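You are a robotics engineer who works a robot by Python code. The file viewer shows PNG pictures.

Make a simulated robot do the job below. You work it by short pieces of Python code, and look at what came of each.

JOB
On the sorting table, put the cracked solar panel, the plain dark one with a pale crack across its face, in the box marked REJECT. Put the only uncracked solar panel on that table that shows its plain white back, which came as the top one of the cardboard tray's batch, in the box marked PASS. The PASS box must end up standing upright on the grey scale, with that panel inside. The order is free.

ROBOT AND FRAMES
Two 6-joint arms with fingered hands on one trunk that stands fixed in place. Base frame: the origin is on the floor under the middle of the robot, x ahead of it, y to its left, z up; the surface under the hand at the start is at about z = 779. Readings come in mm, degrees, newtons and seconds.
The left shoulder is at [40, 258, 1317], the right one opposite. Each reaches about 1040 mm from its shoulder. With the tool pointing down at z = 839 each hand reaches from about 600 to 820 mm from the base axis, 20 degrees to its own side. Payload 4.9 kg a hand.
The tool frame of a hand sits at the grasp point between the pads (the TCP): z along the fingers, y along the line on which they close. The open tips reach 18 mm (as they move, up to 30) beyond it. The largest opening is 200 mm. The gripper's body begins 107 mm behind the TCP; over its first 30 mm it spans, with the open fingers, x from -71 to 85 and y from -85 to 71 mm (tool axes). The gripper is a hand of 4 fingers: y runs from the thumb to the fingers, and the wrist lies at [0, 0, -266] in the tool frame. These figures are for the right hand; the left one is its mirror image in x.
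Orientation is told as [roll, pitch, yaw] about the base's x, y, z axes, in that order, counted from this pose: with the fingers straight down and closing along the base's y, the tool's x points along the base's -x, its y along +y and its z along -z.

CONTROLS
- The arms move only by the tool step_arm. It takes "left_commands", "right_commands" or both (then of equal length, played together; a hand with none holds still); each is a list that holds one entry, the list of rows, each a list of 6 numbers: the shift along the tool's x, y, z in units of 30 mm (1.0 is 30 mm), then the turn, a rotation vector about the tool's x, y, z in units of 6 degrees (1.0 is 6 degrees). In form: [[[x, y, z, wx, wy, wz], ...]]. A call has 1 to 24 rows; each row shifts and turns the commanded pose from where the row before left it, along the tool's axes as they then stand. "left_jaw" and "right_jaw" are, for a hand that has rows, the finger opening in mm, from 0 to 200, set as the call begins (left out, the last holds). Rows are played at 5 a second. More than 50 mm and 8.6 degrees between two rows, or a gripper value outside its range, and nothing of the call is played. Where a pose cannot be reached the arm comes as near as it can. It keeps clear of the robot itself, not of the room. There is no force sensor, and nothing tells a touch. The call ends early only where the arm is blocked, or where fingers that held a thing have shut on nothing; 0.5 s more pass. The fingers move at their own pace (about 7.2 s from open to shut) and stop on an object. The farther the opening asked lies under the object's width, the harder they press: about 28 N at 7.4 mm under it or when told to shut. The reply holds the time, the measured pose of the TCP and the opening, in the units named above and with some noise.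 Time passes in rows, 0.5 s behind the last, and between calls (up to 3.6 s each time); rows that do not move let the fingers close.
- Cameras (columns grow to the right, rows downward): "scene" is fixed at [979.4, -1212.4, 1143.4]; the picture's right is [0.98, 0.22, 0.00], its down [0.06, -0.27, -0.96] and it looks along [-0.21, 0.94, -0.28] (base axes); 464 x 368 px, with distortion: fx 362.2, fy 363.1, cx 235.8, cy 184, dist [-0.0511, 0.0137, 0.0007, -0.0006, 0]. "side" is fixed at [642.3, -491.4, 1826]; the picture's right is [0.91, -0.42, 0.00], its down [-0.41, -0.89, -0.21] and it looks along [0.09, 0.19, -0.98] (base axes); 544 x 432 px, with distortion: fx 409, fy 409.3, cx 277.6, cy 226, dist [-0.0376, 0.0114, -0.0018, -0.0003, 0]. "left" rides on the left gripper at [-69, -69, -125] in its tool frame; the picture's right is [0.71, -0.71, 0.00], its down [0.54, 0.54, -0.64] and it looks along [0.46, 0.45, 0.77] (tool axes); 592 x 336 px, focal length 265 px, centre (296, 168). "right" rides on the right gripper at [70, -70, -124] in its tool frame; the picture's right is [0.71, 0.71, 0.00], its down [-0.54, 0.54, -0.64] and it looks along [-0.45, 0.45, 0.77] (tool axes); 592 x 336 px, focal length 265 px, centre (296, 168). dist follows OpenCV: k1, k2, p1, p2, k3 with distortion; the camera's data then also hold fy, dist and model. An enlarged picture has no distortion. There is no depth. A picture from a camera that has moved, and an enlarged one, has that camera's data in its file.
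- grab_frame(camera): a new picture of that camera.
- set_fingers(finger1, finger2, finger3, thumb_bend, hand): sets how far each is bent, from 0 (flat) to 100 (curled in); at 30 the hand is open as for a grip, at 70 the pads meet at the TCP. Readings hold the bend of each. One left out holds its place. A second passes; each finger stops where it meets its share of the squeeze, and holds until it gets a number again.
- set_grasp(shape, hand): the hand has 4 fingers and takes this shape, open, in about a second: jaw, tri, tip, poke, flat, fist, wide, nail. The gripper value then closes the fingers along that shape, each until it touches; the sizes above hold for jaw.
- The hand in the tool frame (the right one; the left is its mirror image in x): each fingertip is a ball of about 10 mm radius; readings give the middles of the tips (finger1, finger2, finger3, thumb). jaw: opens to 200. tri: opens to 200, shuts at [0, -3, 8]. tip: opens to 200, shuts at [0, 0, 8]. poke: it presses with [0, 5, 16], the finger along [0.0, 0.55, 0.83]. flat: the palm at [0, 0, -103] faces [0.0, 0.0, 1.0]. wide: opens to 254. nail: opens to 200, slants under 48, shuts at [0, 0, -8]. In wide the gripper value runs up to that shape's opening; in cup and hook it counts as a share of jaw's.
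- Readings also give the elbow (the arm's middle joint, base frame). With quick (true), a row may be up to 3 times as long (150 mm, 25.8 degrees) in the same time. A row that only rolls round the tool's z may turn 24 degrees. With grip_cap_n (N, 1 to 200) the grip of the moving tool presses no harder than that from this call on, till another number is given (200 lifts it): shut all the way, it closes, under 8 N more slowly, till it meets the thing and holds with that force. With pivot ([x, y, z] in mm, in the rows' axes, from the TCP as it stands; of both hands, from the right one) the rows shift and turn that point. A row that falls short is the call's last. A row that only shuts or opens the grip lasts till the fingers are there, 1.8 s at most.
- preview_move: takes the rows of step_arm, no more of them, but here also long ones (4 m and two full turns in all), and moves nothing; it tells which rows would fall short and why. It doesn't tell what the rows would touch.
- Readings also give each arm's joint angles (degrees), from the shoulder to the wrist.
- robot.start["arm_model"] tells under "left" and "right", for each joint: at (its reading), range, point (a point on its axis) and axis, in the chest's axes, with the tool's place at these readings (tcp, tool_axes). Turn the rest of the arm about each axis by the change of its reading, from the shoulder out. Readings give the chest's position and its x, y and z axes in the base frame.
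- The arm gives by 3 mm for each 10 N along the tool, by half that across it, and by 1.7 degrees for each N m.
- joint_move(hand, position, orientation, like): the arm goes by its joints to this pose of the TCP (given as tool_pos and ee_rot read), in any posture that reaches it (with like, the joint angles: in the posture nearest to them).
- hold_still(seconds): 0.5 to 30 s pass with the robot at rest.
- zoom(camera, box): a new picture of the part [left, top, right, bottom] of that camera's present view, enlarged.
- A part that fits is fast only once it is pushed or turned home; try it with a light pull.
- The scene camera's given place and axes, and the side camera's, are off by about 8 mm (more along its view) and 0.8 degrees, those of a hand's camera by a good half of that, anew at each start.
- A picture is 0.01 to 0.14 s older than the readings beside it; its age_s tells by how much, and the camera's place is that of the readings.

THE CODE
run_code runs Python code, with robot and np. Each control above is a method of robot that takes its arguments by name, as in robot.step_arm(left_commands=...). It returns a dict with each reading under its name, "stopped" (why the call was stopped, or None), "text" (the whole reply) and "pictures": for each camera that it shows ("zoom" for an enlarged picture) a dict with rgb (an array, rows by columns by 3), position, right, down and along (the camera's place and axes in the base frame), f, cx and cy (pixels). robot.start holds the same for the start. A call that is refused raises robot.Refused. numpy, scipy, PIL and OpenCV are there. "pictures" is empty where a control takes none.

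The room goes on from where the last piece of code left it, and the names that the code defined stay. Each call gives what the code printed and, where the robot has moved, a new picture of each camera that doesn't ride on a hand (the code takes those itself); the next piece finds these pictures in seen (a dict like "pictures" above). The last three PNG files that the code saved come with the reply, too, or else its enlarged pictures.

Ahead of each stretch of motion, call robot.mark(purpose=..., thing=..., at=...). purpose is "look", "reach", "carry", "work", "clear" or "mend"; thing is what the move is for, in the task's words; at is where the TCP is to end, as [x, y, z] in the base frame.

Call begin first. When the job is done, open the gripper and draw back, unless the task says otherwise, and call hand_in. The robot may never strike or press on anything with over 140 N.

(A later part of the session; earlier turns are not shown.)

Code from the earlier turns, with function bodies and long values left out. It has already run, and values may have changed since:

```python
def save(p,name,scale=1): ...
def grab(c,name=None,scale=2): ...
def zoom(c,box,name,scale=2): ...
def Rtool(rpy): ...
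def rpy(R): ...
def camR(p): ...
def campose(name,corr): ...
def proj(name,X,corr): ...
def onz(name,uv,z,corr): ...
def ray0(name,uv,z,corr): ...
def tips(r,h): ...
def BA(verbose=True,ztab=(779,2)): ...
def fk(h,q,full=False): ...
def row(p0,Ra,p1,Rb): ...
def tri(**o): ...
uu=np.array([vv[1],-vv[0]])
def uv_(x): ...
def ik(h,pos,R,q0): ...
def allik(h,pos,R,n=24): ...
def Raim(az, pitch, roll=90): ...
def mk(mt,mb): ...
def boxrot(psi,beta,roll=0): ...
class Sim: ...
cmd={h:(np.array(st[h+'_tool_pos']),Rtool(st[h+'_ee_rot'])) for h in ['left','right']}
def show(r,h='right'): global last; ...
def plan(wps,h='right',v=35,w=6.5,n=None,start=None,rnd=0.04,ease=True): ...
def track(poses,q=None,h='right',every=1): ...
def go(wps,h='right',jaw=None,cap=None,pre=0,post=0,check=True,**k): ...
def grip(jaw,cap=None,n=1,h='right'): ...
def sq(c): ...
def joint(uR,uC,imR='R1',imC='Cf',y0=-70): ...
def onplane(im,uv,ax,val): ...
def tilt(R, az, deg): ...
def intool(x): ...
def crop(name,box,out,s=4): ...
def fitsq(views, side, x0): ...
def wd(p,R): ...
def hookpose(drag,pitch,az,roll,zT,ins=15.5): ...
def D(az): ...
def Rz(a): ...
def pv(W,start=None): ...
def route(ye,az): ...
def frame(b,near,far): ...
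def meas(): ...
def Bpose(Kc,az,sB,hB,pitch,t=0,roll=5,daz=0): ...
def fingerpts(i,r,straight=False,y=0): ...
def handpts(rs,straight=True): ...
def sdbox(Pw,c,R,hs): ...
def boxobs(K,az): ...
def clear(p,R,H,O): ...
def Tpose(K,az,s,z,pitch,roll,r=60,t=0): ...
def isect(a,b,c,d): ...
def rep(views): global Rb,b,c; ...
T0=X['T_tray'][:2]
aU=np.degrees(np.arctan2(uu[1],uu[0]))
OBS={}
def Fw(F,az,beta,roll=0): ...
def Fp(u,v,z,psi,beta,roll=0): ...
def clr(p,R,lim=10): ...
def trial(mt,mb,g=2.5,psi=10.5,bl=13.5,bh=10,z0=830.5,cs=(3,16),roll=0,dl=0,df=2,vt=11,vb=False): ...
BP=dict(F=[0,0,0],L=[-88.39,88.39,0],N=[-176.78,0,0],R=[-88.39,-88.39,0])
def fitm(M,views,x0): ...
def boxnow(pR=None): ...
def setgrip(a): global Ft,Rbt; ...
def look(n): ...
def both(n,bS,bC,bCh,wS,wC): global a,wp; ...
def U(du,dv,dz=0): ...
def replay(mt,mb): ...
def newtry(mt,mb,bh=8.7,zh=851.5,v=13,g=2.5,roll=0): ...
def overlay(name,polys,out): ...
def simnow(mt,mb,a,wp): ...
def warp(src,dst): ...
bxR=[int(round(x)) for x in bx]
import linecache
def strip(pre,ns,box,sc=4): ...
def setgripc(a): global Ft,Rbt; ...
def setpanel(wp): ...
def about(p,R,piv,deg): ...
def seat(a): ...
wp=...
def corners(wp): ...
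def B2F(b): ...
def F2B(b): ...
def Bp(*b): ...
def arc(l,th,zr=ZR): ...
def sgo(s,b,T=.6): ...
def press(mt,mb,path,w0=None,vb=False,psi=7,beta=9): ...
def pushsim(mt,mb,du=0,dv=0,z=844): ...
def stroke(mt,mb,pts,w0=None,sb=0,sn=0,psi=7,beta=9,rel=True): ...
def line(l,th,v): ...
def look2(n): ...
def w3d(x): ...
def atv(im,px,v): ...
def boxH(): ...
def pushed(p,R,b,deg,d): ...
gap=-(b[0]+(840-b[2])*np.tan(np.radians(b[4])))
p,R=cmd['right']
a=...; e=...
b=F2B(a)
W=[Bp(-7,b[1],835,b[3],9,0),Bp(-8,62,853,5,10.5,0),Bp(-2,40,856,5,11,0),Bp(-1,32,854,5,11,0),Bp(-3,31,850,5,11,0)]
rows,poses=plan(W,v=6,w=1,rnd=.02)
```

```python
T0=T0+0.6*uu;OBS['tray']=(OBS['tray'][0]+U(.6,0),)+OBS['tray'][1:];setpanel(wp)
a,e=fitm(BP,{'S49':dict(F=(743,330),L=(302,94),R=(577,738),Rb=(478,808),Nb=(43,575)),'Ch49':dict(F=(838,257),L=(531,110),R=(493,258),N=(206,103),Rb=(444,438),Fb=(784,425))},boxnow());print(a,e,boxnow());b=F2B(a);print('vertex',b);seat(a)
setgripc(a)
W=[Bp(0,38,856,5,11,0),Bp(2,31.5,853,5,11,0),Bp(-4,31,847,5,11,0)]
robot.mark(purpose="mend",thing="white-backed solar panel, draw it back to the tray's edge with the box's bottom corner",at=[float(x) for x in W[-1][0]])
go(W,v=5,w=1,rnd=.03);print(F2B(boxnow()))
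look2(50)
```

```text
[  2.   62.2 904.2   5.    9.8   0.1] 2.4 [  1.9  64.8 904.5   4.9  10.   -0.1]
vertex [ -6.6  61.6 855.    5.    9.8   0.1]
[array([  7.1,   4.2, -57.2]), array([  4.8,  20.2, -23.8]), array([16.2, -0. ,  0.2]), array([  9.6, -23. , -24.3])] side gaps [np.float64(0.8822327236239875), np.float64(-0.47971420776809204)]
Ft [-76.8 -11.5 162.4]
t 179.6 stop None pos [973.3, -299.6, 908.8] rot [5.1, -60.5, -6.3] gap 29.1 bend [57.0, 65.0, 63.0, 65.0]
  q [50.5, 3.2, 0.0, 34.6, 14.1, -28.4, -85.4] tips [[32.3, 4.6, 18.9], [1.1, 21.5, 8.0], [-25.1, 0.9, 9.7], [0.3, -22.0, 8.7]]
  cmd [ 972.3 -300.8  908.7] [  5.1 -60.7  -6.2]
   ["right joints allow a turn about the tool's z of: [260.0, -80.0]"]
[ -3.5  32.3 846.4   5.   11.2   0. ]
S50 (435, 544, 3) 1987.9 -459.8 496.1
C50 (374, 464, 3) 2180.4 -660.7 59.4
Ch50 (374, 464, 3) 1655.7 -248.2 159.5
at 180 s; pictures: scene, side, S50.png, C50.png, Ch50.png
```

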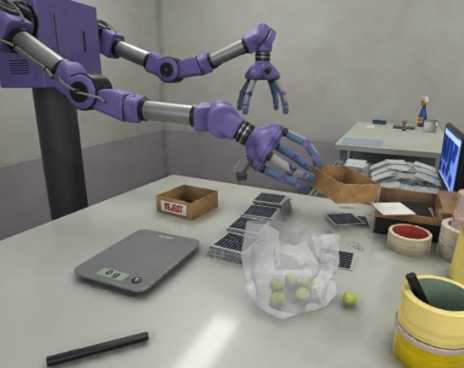

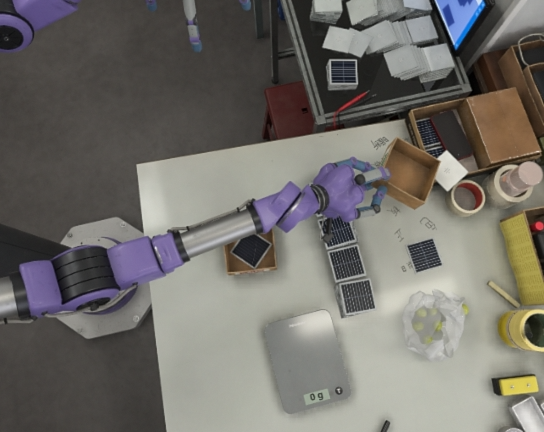

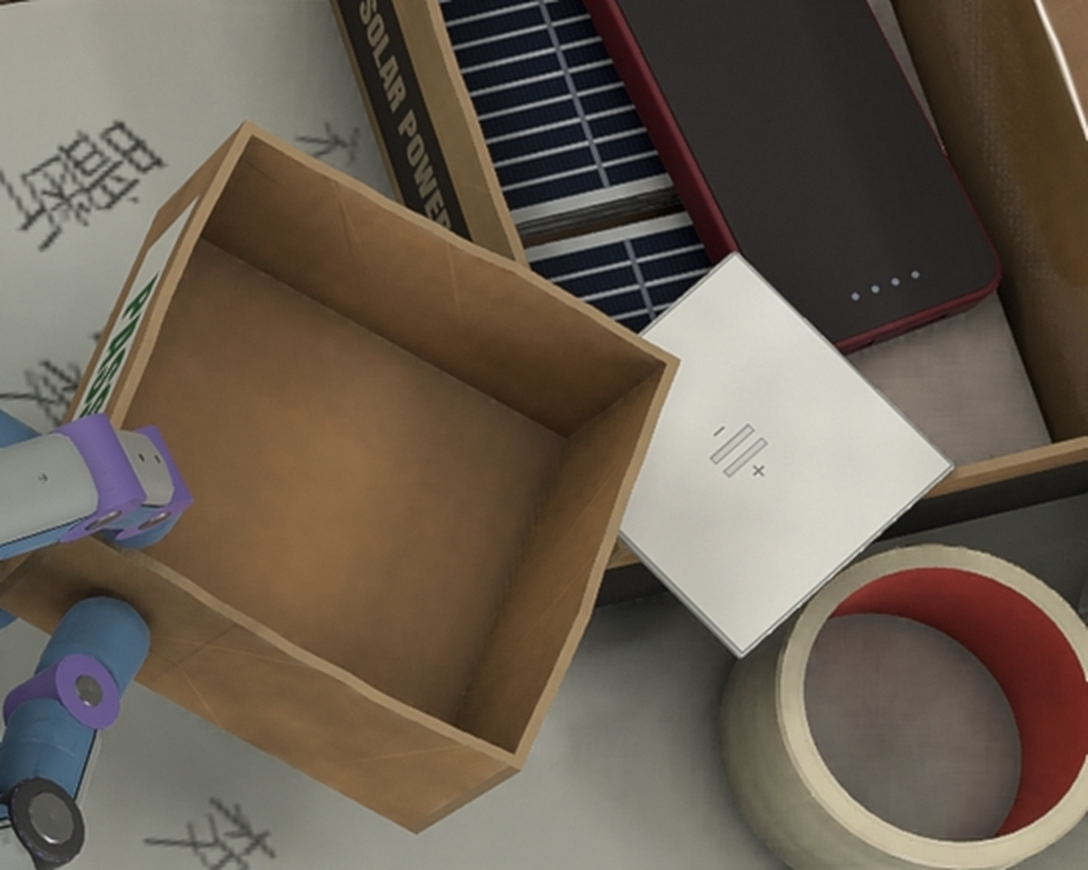

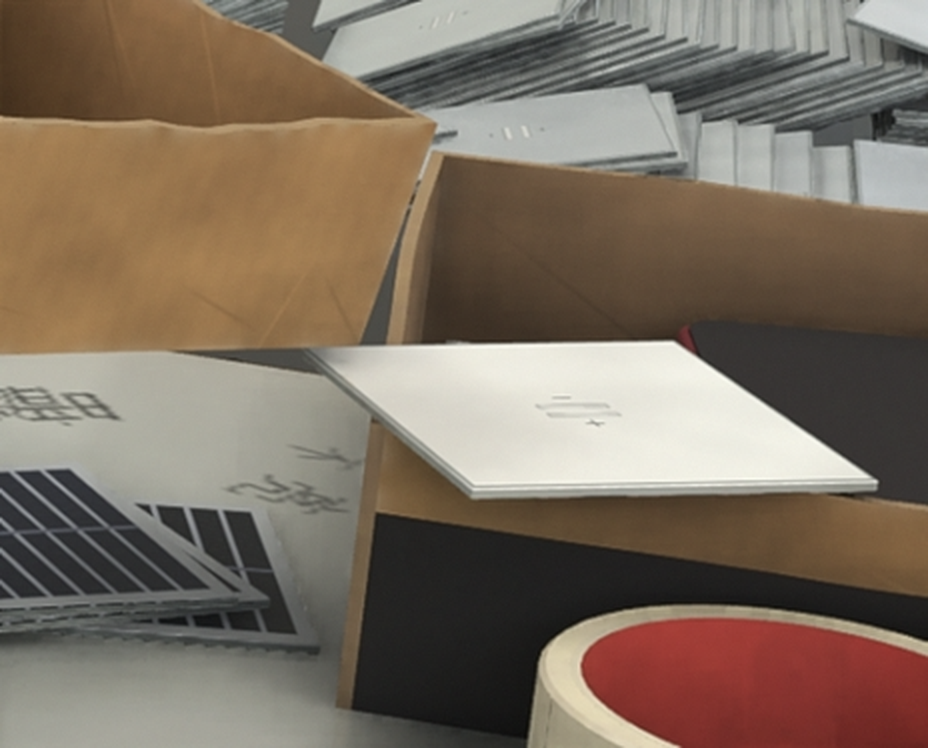

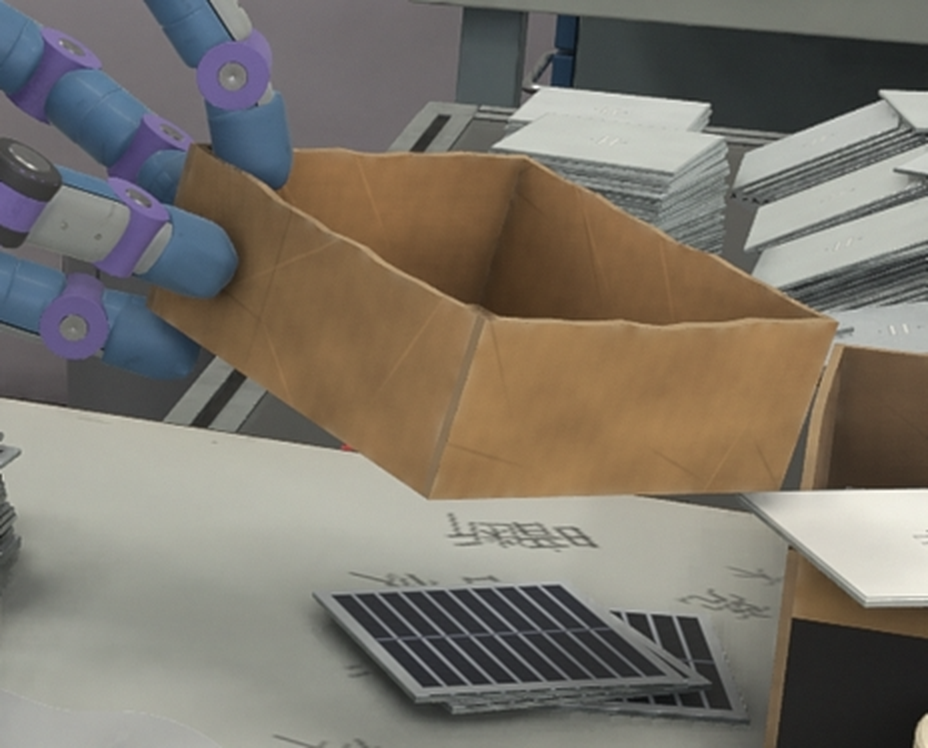

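```python
a,e=fitm(BP,{'S50':dict(F=(682,360),L=(245,120),R=(522,768),Rb=(416,833)),'C50':dict(F=(438,121),Fb=(359,343)),'Ch50':dict(F=(838,321),L=(529,155),R=(486,316),N=(194,143),Rb=(428,499),Fb=(779,488))},boxnow());print(a,e,boxnow());b=F2B(a);print('vertex',b,atv('C50',(359,343),b[1]),'w1',atv('C50',(303,347),34.8),'T0',atv('C50',(371,421),0));seat(a)
```

```text
[  4.8  30.6 895.3   4.8  11.3   0.1] 3.1 [  6.2  33.1 895.5   5.   11.2   0. ]
vertex [ -4.9  29.9 846.3   4.8  11.3   0.1] [ -5.   29.9 846.5] w1 [-15.9  34.8 842.4] T0 [  0.1   0.  840.4]
[array([  7.,   4., -58.]), array([  4.9,  19.9, -24.5]), array([16.6, -0.2, -0.7]), array([  9.8, -23.3, -25.1])] side gaps [np.float64(0.6628492534243353), np.float64(-0.47948008975744294)]
at 180 s; pictures: none, as the robot has not moved
```

```python
def dmove(du,dv,dz,v=1.5):
    p,R=cmd['right'];go([(p+U(du,dv,dz),R)],v=v,ease=False);print('kin',F2B(boxnow()),'cmd',F2B(boxnow(cmd['right'])))
def look3(n):
    zoom('right',bxR,'Rz%d'%n);zoom('side',[372,125,482,213],'S%d'%n);zoom('scene',[345,175,420,235],'C%d'%n)
robot.mark(purpose="mend",thing="white-backed solar panel, tip its overhang and draw it back",at=[float(x) for x in cmd['right'][0]+U(-12,0,-11)])
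dmove(-3.3,1.5,-7.3,v=2);look3(51)
```

```text
t 181.0 stop None pos [971.0, -297.9, 900.6] rot [5.1, -60.5, -6.3] gap 29.0 bend [57.0, 65.0, 64.0, 65.0]
  q [50.1, 3.0, 0.0, 34.2, 13.7, -27.3, -85.6] tips [[32.3, 4.6, 18.9], [1.1, 21.5, 8.0], [-25.1, 0.9, 9.7], [0.3, -22.0, 8.7]]
  cmd [ 969.4 -298.7  901.4] [  5.1 -60.7  -6.2]
   ["right joints allow a turn about the tool's z of: [260.0, -80.0]"]
kin [ -6.1  33.5 838.2   5.   11.2   0. ] cmd [ -7.3  32.5 839.7   5.   11.    0. ]
Rz51 (336, 592, 3) 523.0 258.5 233.1
S51 (435, 544, 3) 1987.9 -459.8 496.1
C51 (374, 464, 3) 2180.4 -660.7 59.4
at 181 s; pictures: scene, side, Rz51.png, S51.png, C51.png
```

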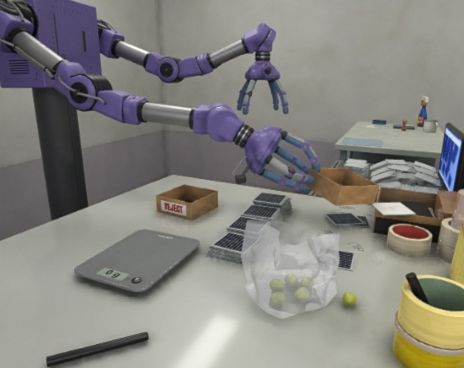

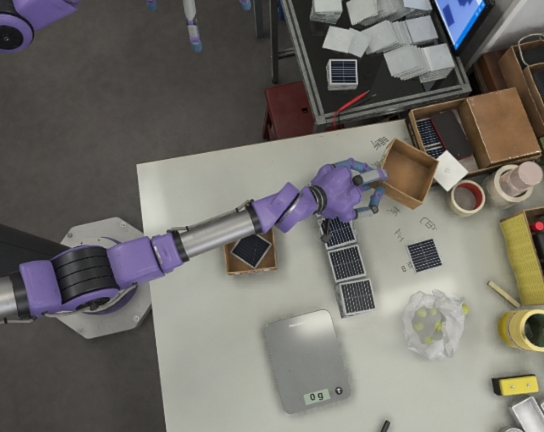

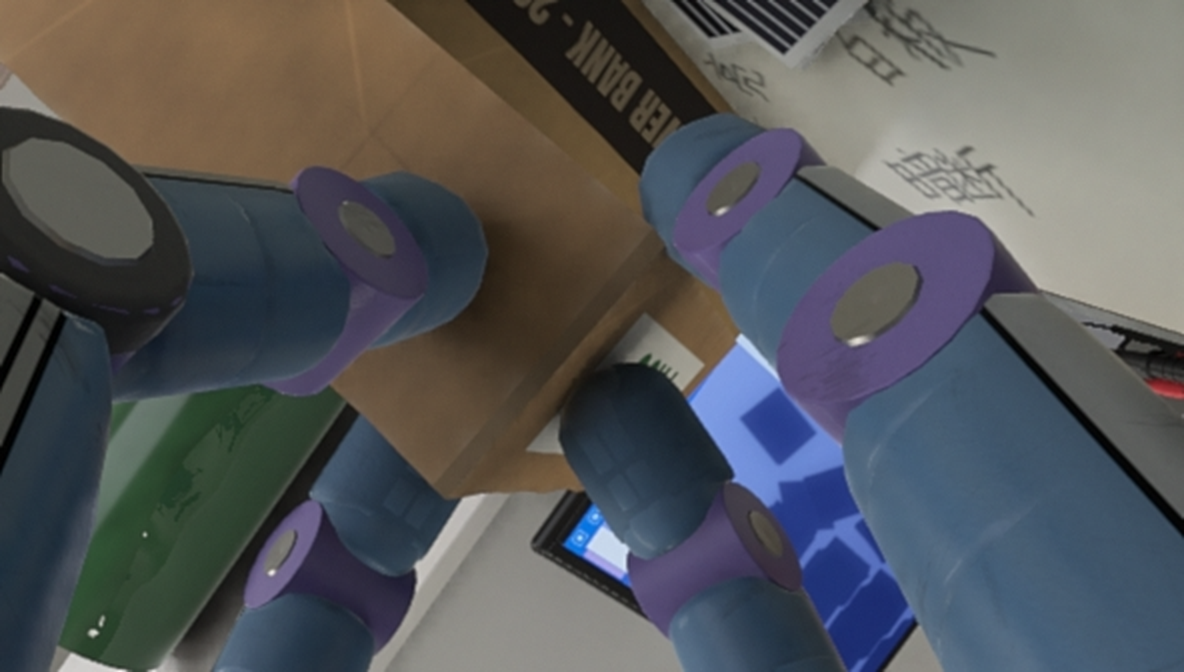

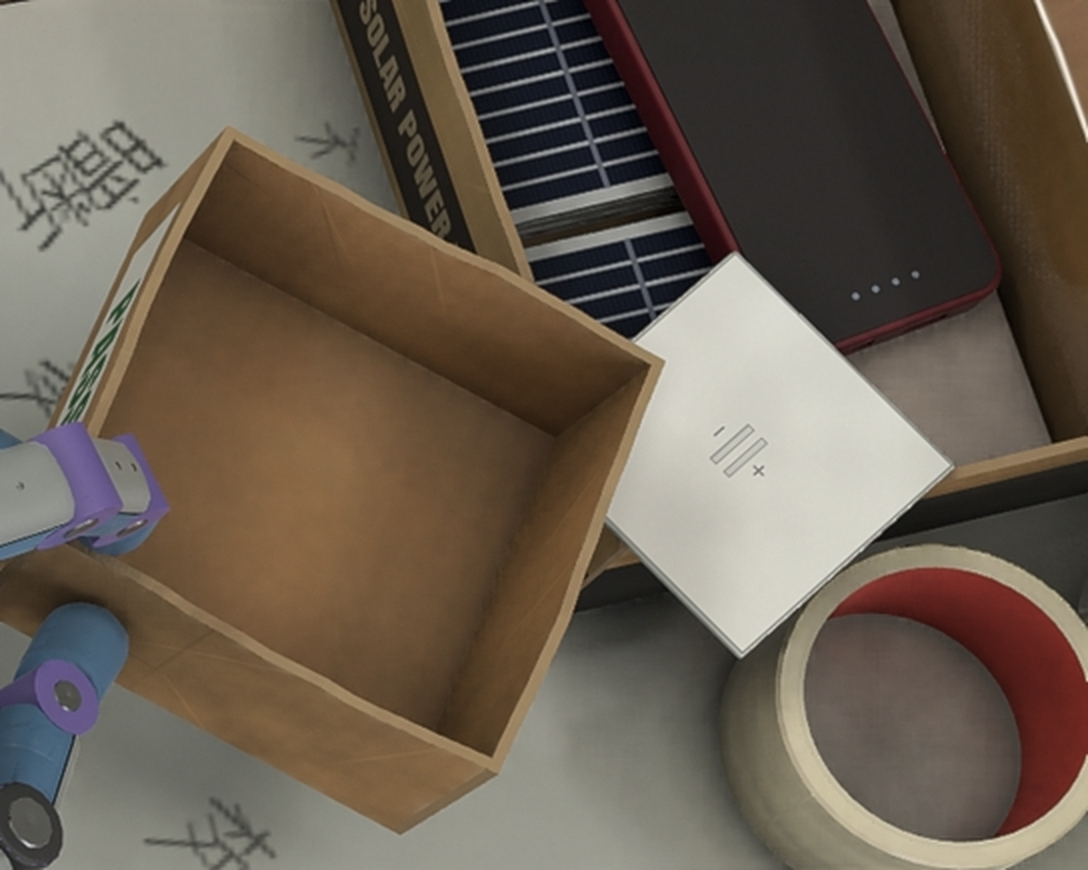

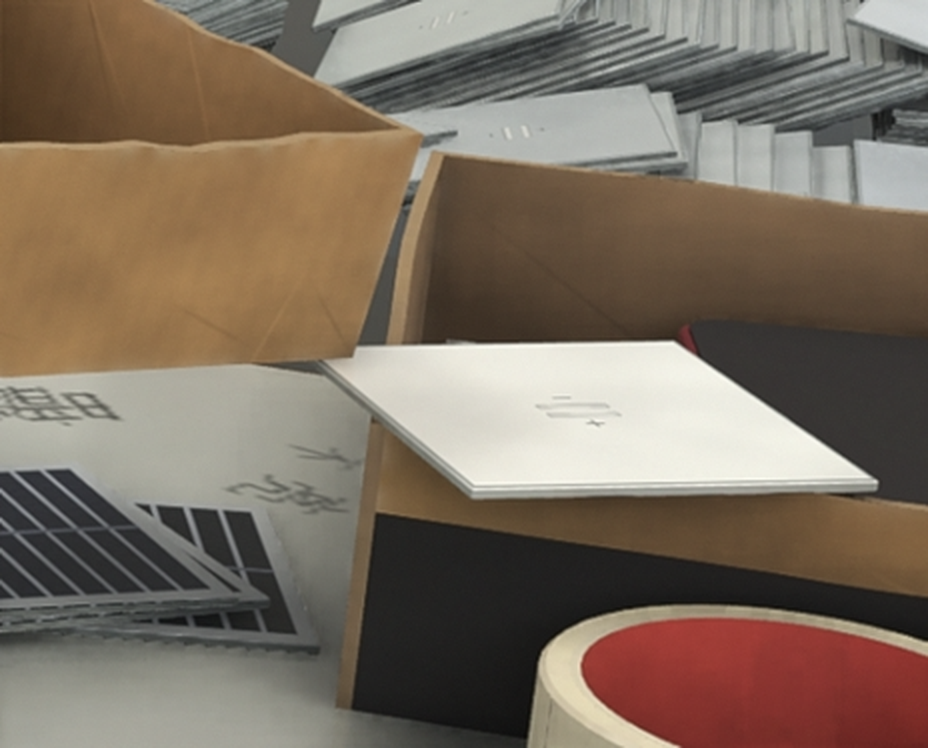

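```python
a,e=fitm(BP,{'S51':dict(F=(666,361),L=(228,125),R=(501,771),Rb=(402,834)),'C51':dict(F=(424,132),Fb=(352,358))},boxnow());print(a,e);b=F2B(a);print('vertex',b,atv('C51',(352,358),b[1]));seat(a)
dmove(-3.7,.7,0,v=2);look3(52)
```

```text
[  2.4  32.  892.1   4.6   9.9  -0.3] 1.1
vertex [ -6.1  31.  842.9   4.6   9.9  -0.3] [ -6.   31.  842.7]
[array([  6.3,   3.7, -58.9]), array([  4.9,  19.4, -25.3]), array([17.3, -0.9, -1.8]), array([ 10. , -23.8, -26.2])] side gaps [np.float64(0.27380331912838507), np.float64(-0.26115496534537286)]
t 181.8 stop None pos [968.0, -296.2, 899.9] rot [5.1, -60.6, -6.4] gap 29.9 bend [57.0, 66.0, 64.0, 65.0]
  q [49.1, 2.9, 0.0, 36.0, 13.4, -28.3, -84.8] tips [[32.3, 4.6, 18.9], [1.0, 19.7, 8.5], [-25.3, 0.1, 9.2], [-0.3, -23.2, 9.3]]
  cmd [ 965.9 -297.3  901.4] [  5.1 -60.7  -6.2]
   ["right joints allow a turn about the tool's z of: [250.0, -80.0]"]
kin [ -9.3  34.2 837.8   4.9  11.1   0. ] cmd [-11.   33.2 839.7   5.   11.    0. ]
Rz52 (336, 592, 3) 523.0 258.5 233.1
S52 (435, 544, 3) 1987.9 -459.8 496.1
C52 (374, 464, 3) 2180.4 -660.7 59.4
at 182 s; pictures: scene, side, Rz52.png, S52.png, C52.png
```

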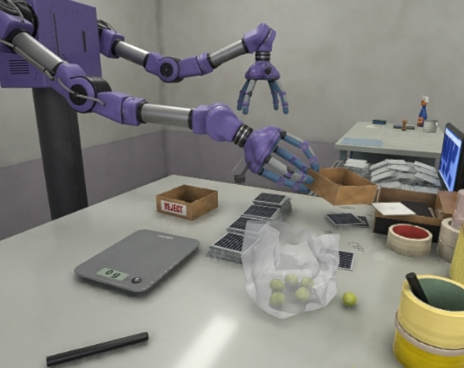

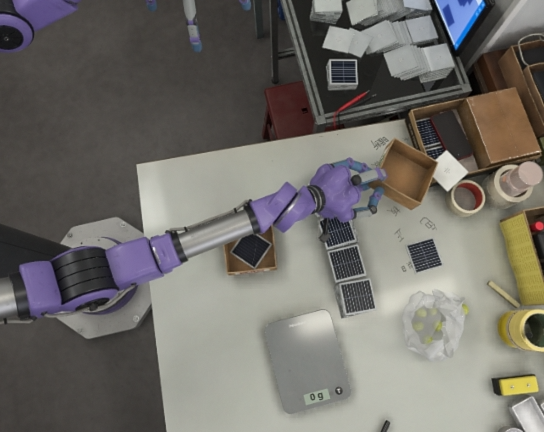

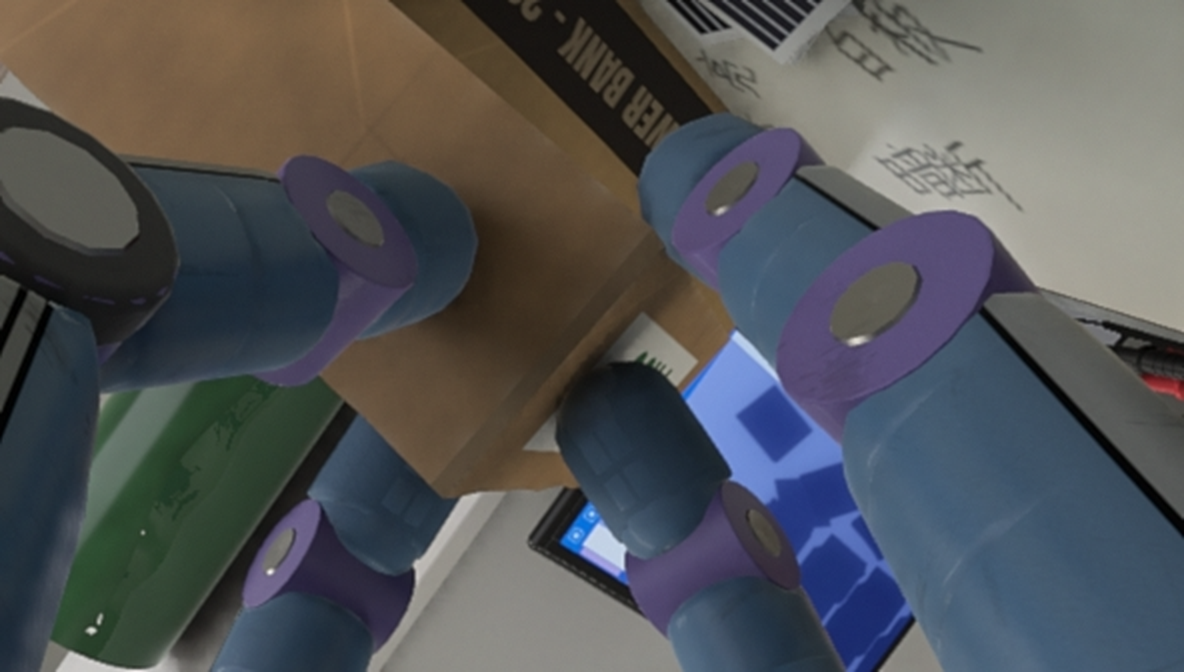

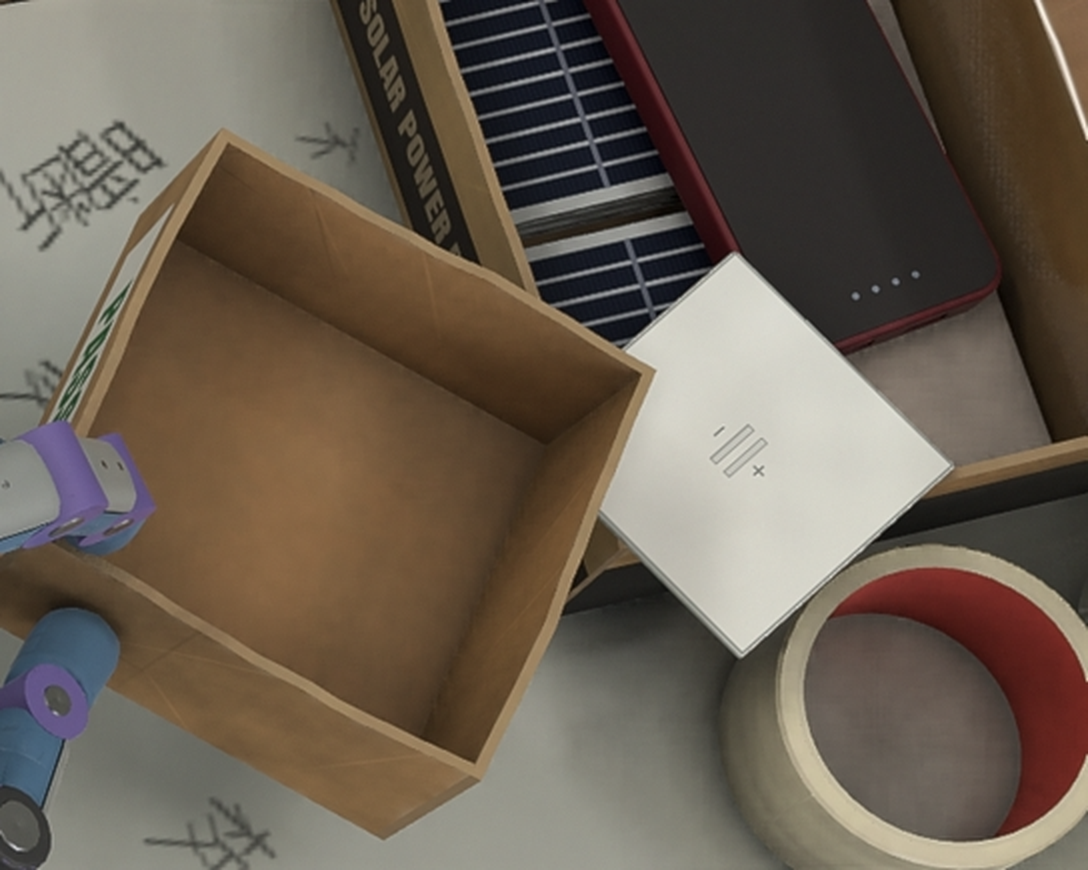

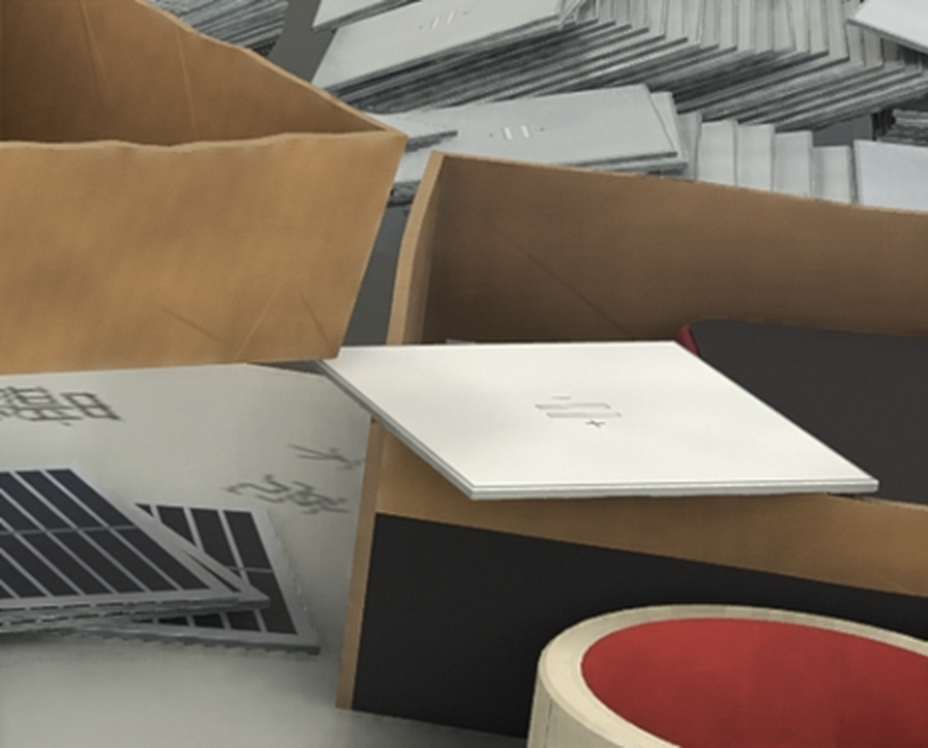

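```python
a,e=fitm(BP,{'S52':dict(F=(657,370),L=(221,127),R=(483,779),Rb=(385,840)),'C52':dict(F=(408,134),Fb=(336,358))},boxnow());print(a,e);b=F2B(a);print('vertex',b,atv('C52',(336,358),b[1]));seat(a)
dmove(-1.2,1.5,-3,v=1.5);look3(53)
```

```text
[ -0.6  30.3 891.9   3.9   9.8   0.2] 0.6
vertex [ -9.1  29.9 842.6   3.9   9.8   0.2] [ -9.   29.9 842.6]
[array([  6.2,   3.8, -59.1]), array([  5.4,  18.1, -25.8]), array([16.9, -0.9, -1.7]), array([ 11.1, -24.4, -25.9])] side gaps [np.float64(-0.9956394464045211), np.float64(-0.5620198021097327)]
t 182.7 stop None pos [967.0, -294.4, 898.6] rot [5.1, -60.6, -6.4] gap 29.0 bend [57.0, 65.0, 64.0, 65.0]
  q [48.7, 2.8, 0.0, 36.3, 13.0, -28.2, -84.5] tips [[31.2, 5.4, 19.1], [1.2, 21.5, 9.4], [-25.6, 1.5, 9.9], [-0.2, -23.3, 8.5]]
  cmd [ 965.  -295.6  898.4] [  5.1 -60.7  -6.2]
   ["right joints allow a turn about the tool's z of: [250.0, -90.0]"]
kin [-10.6  35.8 836.5   4.9  11.1   0. ] cmd [-12.2  34.7 836.7   5.   11.    0. ]
Rz53 (336, 592, 3) 523.0 258.5 233.1
S53 (435, 544, 3) 1987.9 -459.8 496.1
C53 (374, 464, 3) 2180.4 -660.7 59.4
at 183 s; pictures: scene, side, Rz53.png, S53.png, C53.png
```

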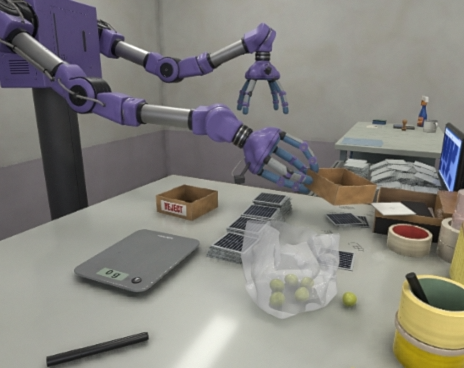

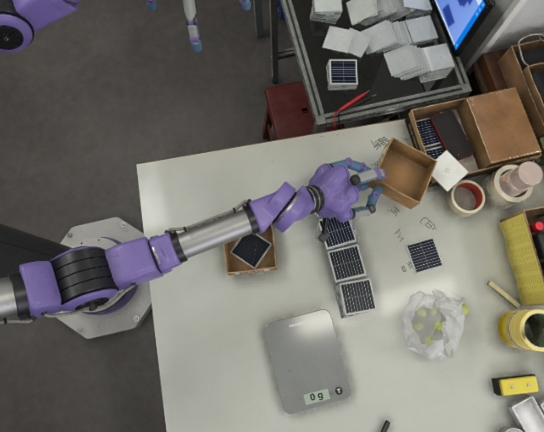

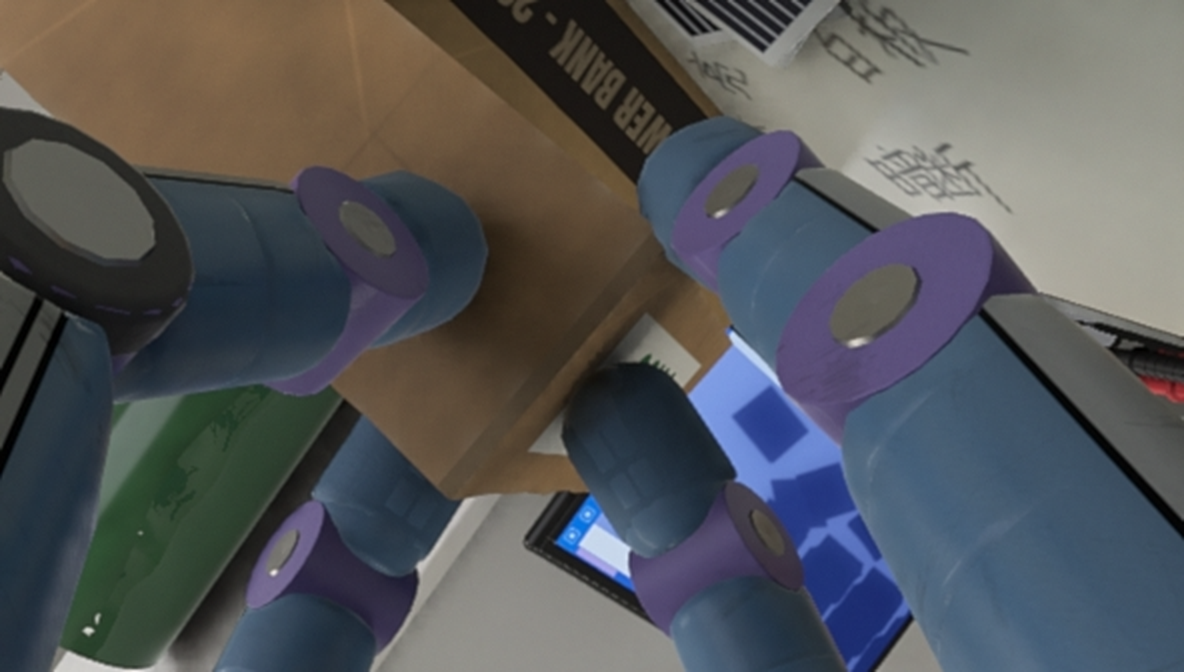

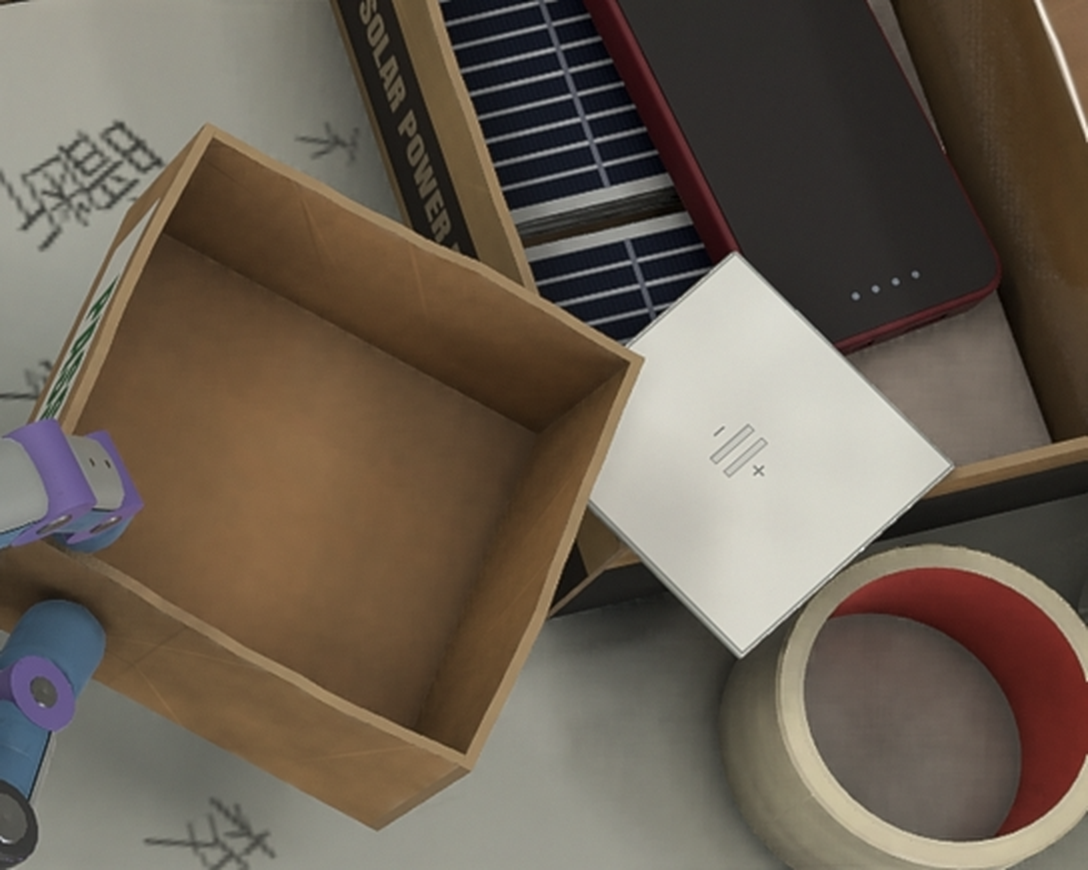

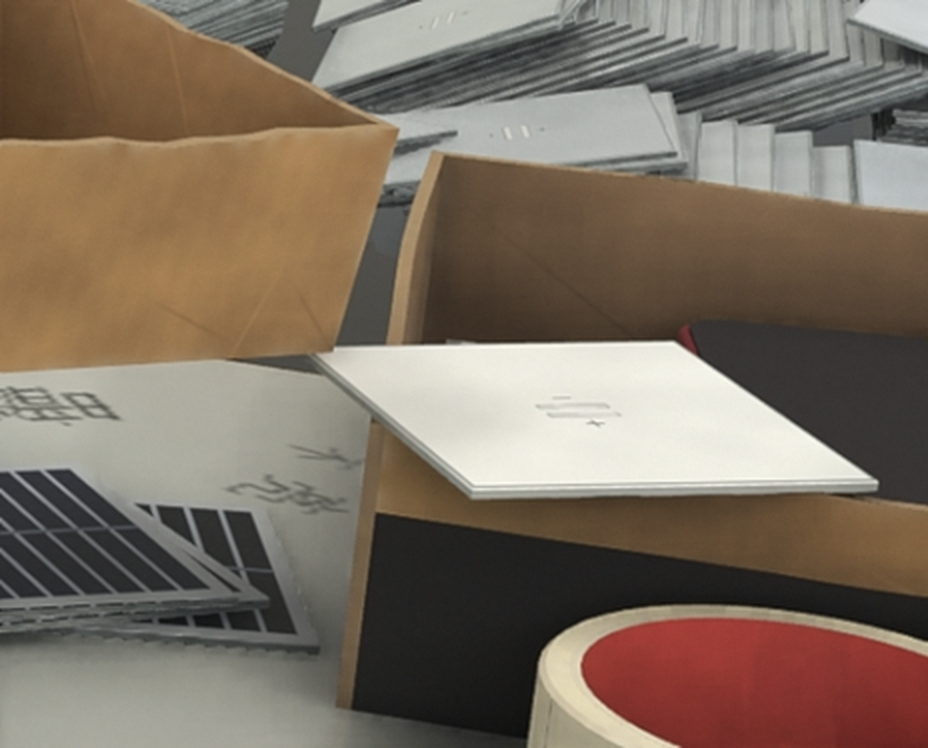

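```python
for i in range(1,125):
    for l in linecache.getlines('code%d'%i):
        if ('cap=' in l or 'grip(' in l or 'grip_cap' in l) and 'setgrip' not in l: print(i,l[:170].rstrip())
a,e=fitm(BP,{'S53':dict(F=(646,358),L=(207,122),R=(474,768),Rb=(377,830)),'C53':dict(F=(400,128),Fb=(332,351))},boxnow());print(a,e);b=F2B(a);print('vertex',b,atv('C53',(332,351),b[1]));seat(a)
```

```text
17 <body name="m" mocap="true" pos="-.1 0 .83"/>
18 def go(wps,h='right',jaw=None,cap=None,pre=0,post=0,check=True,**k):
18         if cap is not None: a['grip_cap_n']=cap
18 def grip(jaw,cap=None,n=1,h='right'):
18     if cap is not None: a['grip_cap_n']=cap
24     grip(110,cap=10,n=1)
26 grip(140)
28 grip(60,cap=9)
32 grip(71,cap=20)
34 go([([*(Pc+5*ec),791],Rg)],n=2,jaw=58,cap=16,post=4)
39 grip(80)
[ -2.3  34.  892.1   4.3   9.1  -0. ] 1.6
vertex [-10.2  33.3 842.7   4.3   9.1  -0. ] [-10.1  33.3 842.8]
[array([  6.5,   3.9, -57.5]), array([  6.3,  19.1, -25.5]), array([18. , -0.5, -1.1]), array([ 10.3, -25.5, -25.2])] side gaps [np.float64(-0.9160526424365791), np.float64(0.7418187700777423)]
at 183 s; pictures: none, as the robot has not moved
```

```python
robot.mark(purpose="mend",thing="PASS box, tighten the pinch",at=[float(x) for x in cmd['right'][0]])
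show(robot.set_fingers(finger3=66,hand='right'));look3(54)
```

```text
t 184.1 stop None pos [967.0, -294.4, 898.5] rot [5.1, -60.6, -6.4] gap 28.7 bend [57.0, 65.0, 64.0, 65.0]
  q [48.7, 2.8, 0.0, 36.3, 13.1, -28.3, -84.5] tips [[32.9, 5.3, 19.2], [-0.1, 22.5, 7.3], [-23.1, 1.4, 8.5], [-0.1, -21.6, 8.3]]
  cmd [ 965.  -295.6  898.4] [  5.1 -60.7  -6.2]
Rz54 (336, 592, 3) 523.0 258.5 233.1
S54 (435, 544, 3) 1987.9 -459.8 496.1
C54 (374, 464, 3) 2180.4 -660.7 59.4
at 184 s; pictures: scene, side, Rz54.png, S54.png, C54.png
```

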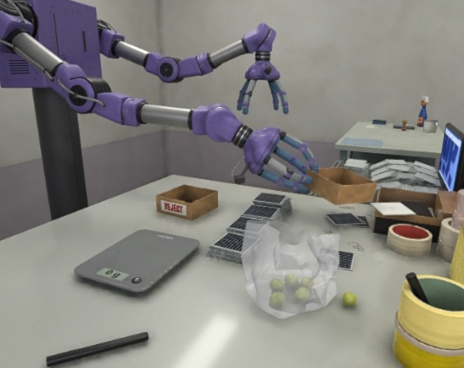

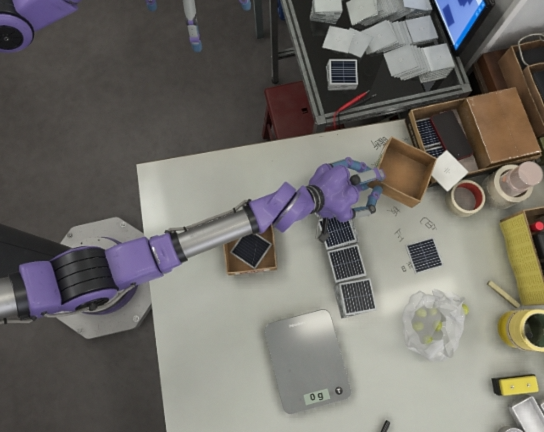

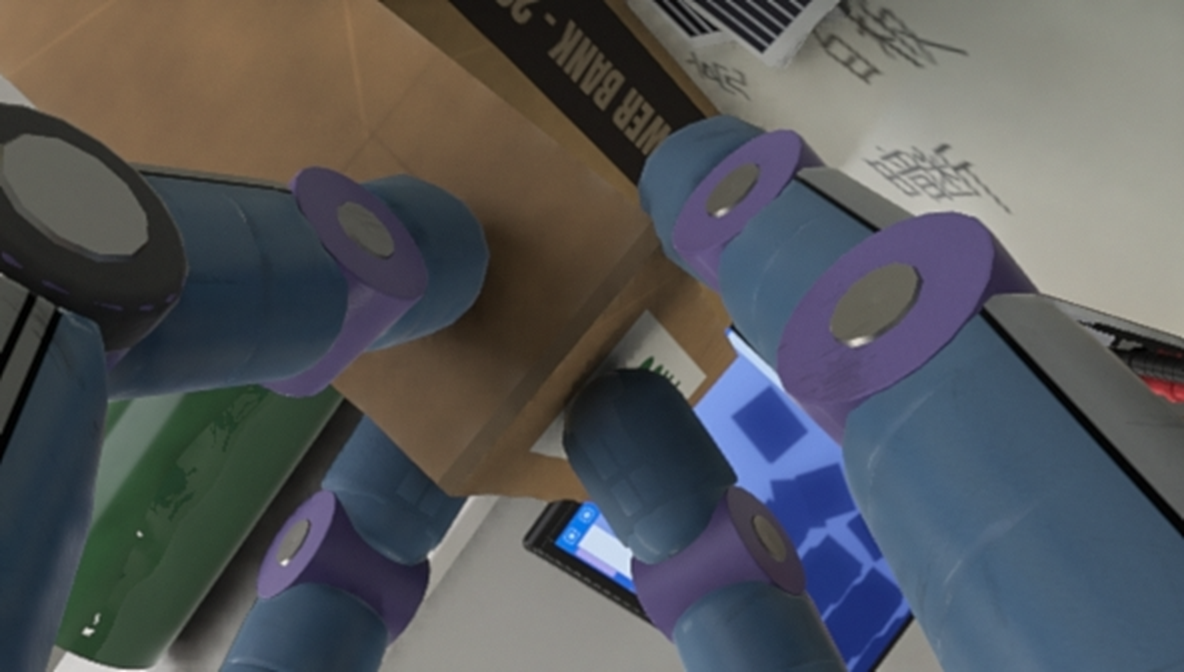

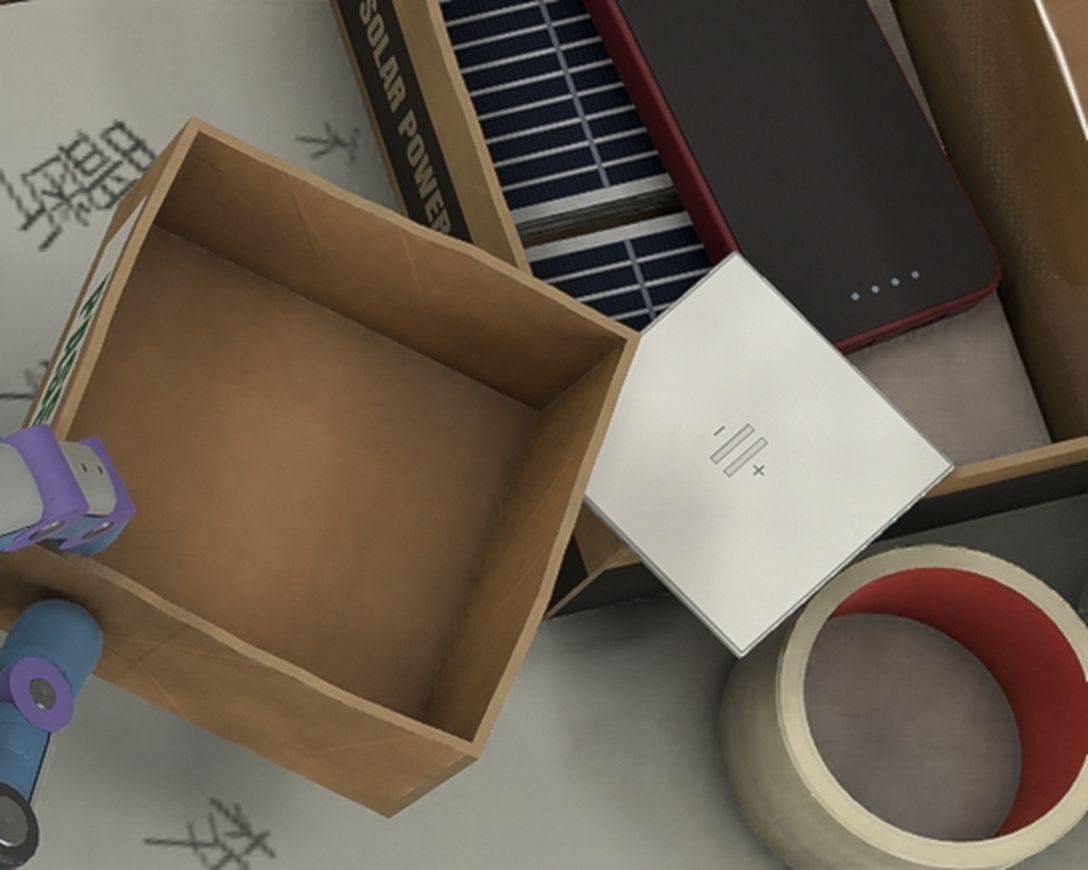

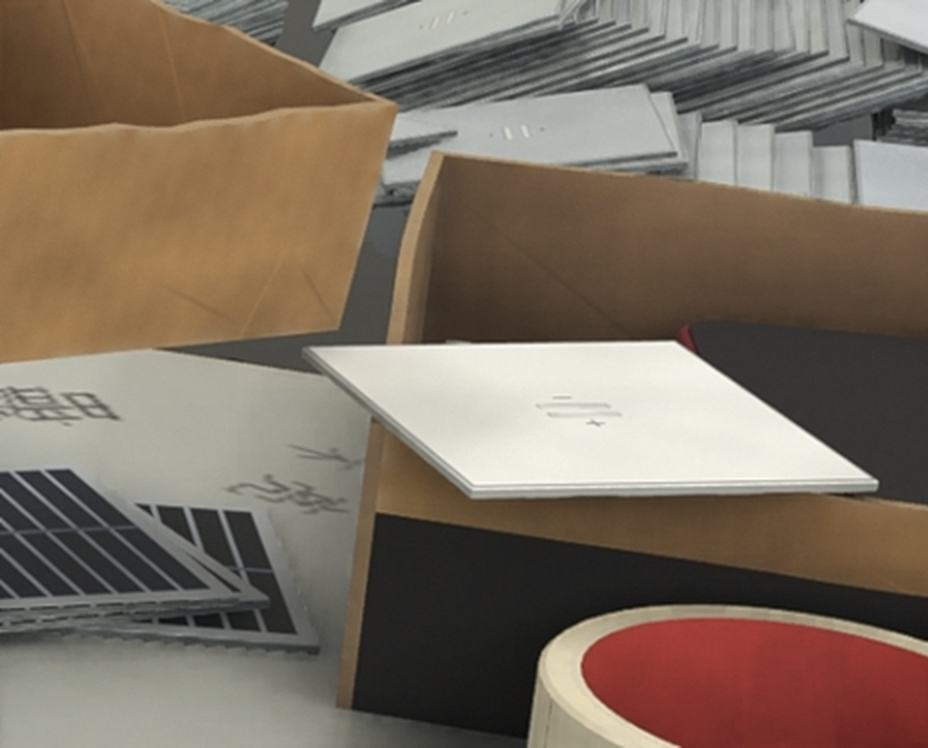

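```python
a,e=fitm(BP,{'S54':dict(F=(640,334),L=(192,116),R=(482,757),Rb=(388,818)),'C54':dict(F=(399,103),Fb=(336,330))},boxnow());print(a,e);b=F2B(a);print('vertex',b,atv('C54',(336,330),b[1]));seat(a)
d=np.array([-11.3,33,838.5])-b[:3];print(d)
robot.mark(purpose="mend",thing="white-backed solar panel, tip its overhang and draw it back",at=[float(x) for x in cmd['right'][0]+U(*d)])
dmove(d[0],d[1]-1.5,-2,v=2);look3(55)
```

```text
[ -3.3  39.2 895.5   6.6   7.9   0.5] 1.6
vertex [-10.1  38.8 846.    6.6   7.9   0.5] [-10.   38.8 845.7]
[array([  5.9,   4.9, -58.9]), array([  6. ,  21.2, -23.4]), array([16.7,  0.1, -3. ]), array([  9.5, -22.8, -25. ])] side gaps [np.float64(0.7671184413879129), np.float64(-0.6185288379740275)]
[-1.2 -5.8 -7.5]
t 185.3 stop None pos [964.3, -301.6, 898.0] rot [5.2, -60.6, -6.2] gap 31.2 bend [56.0, 67.0, 66.0, 65.0]
  q [48.1, 3.4, 0.0, 37.1, 14.5, -28.6, -85.5] tips [[34.8, 4.6, 18.6], [2.6, 19.2, 7.8], [-19.4, -1.0, 7.2], [0.0, -22.9, 8.2]]
  cmd [ 962.4 -302.5  896.4] [  5.1 -60.7  -6.2]
   ["right joints allow a turn about the tool's z of: [260.0, -80.0]"]
kin [-11.9  29.1 835.9   5.2  11.1   0.1] cmd [-13.4  27.4 834.7   5.   11.    0. ]
Rz55 (336, 592, 3) 523.0 258.5 233.1
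S55 (435, 544, 3) 1987.9 -459.8 496.1
C55 (374, 464, 3) 2180.4 -660.7 59.4
at 185 s; pictures: scene, side, Rz55.png, S55.png, C55.png
```

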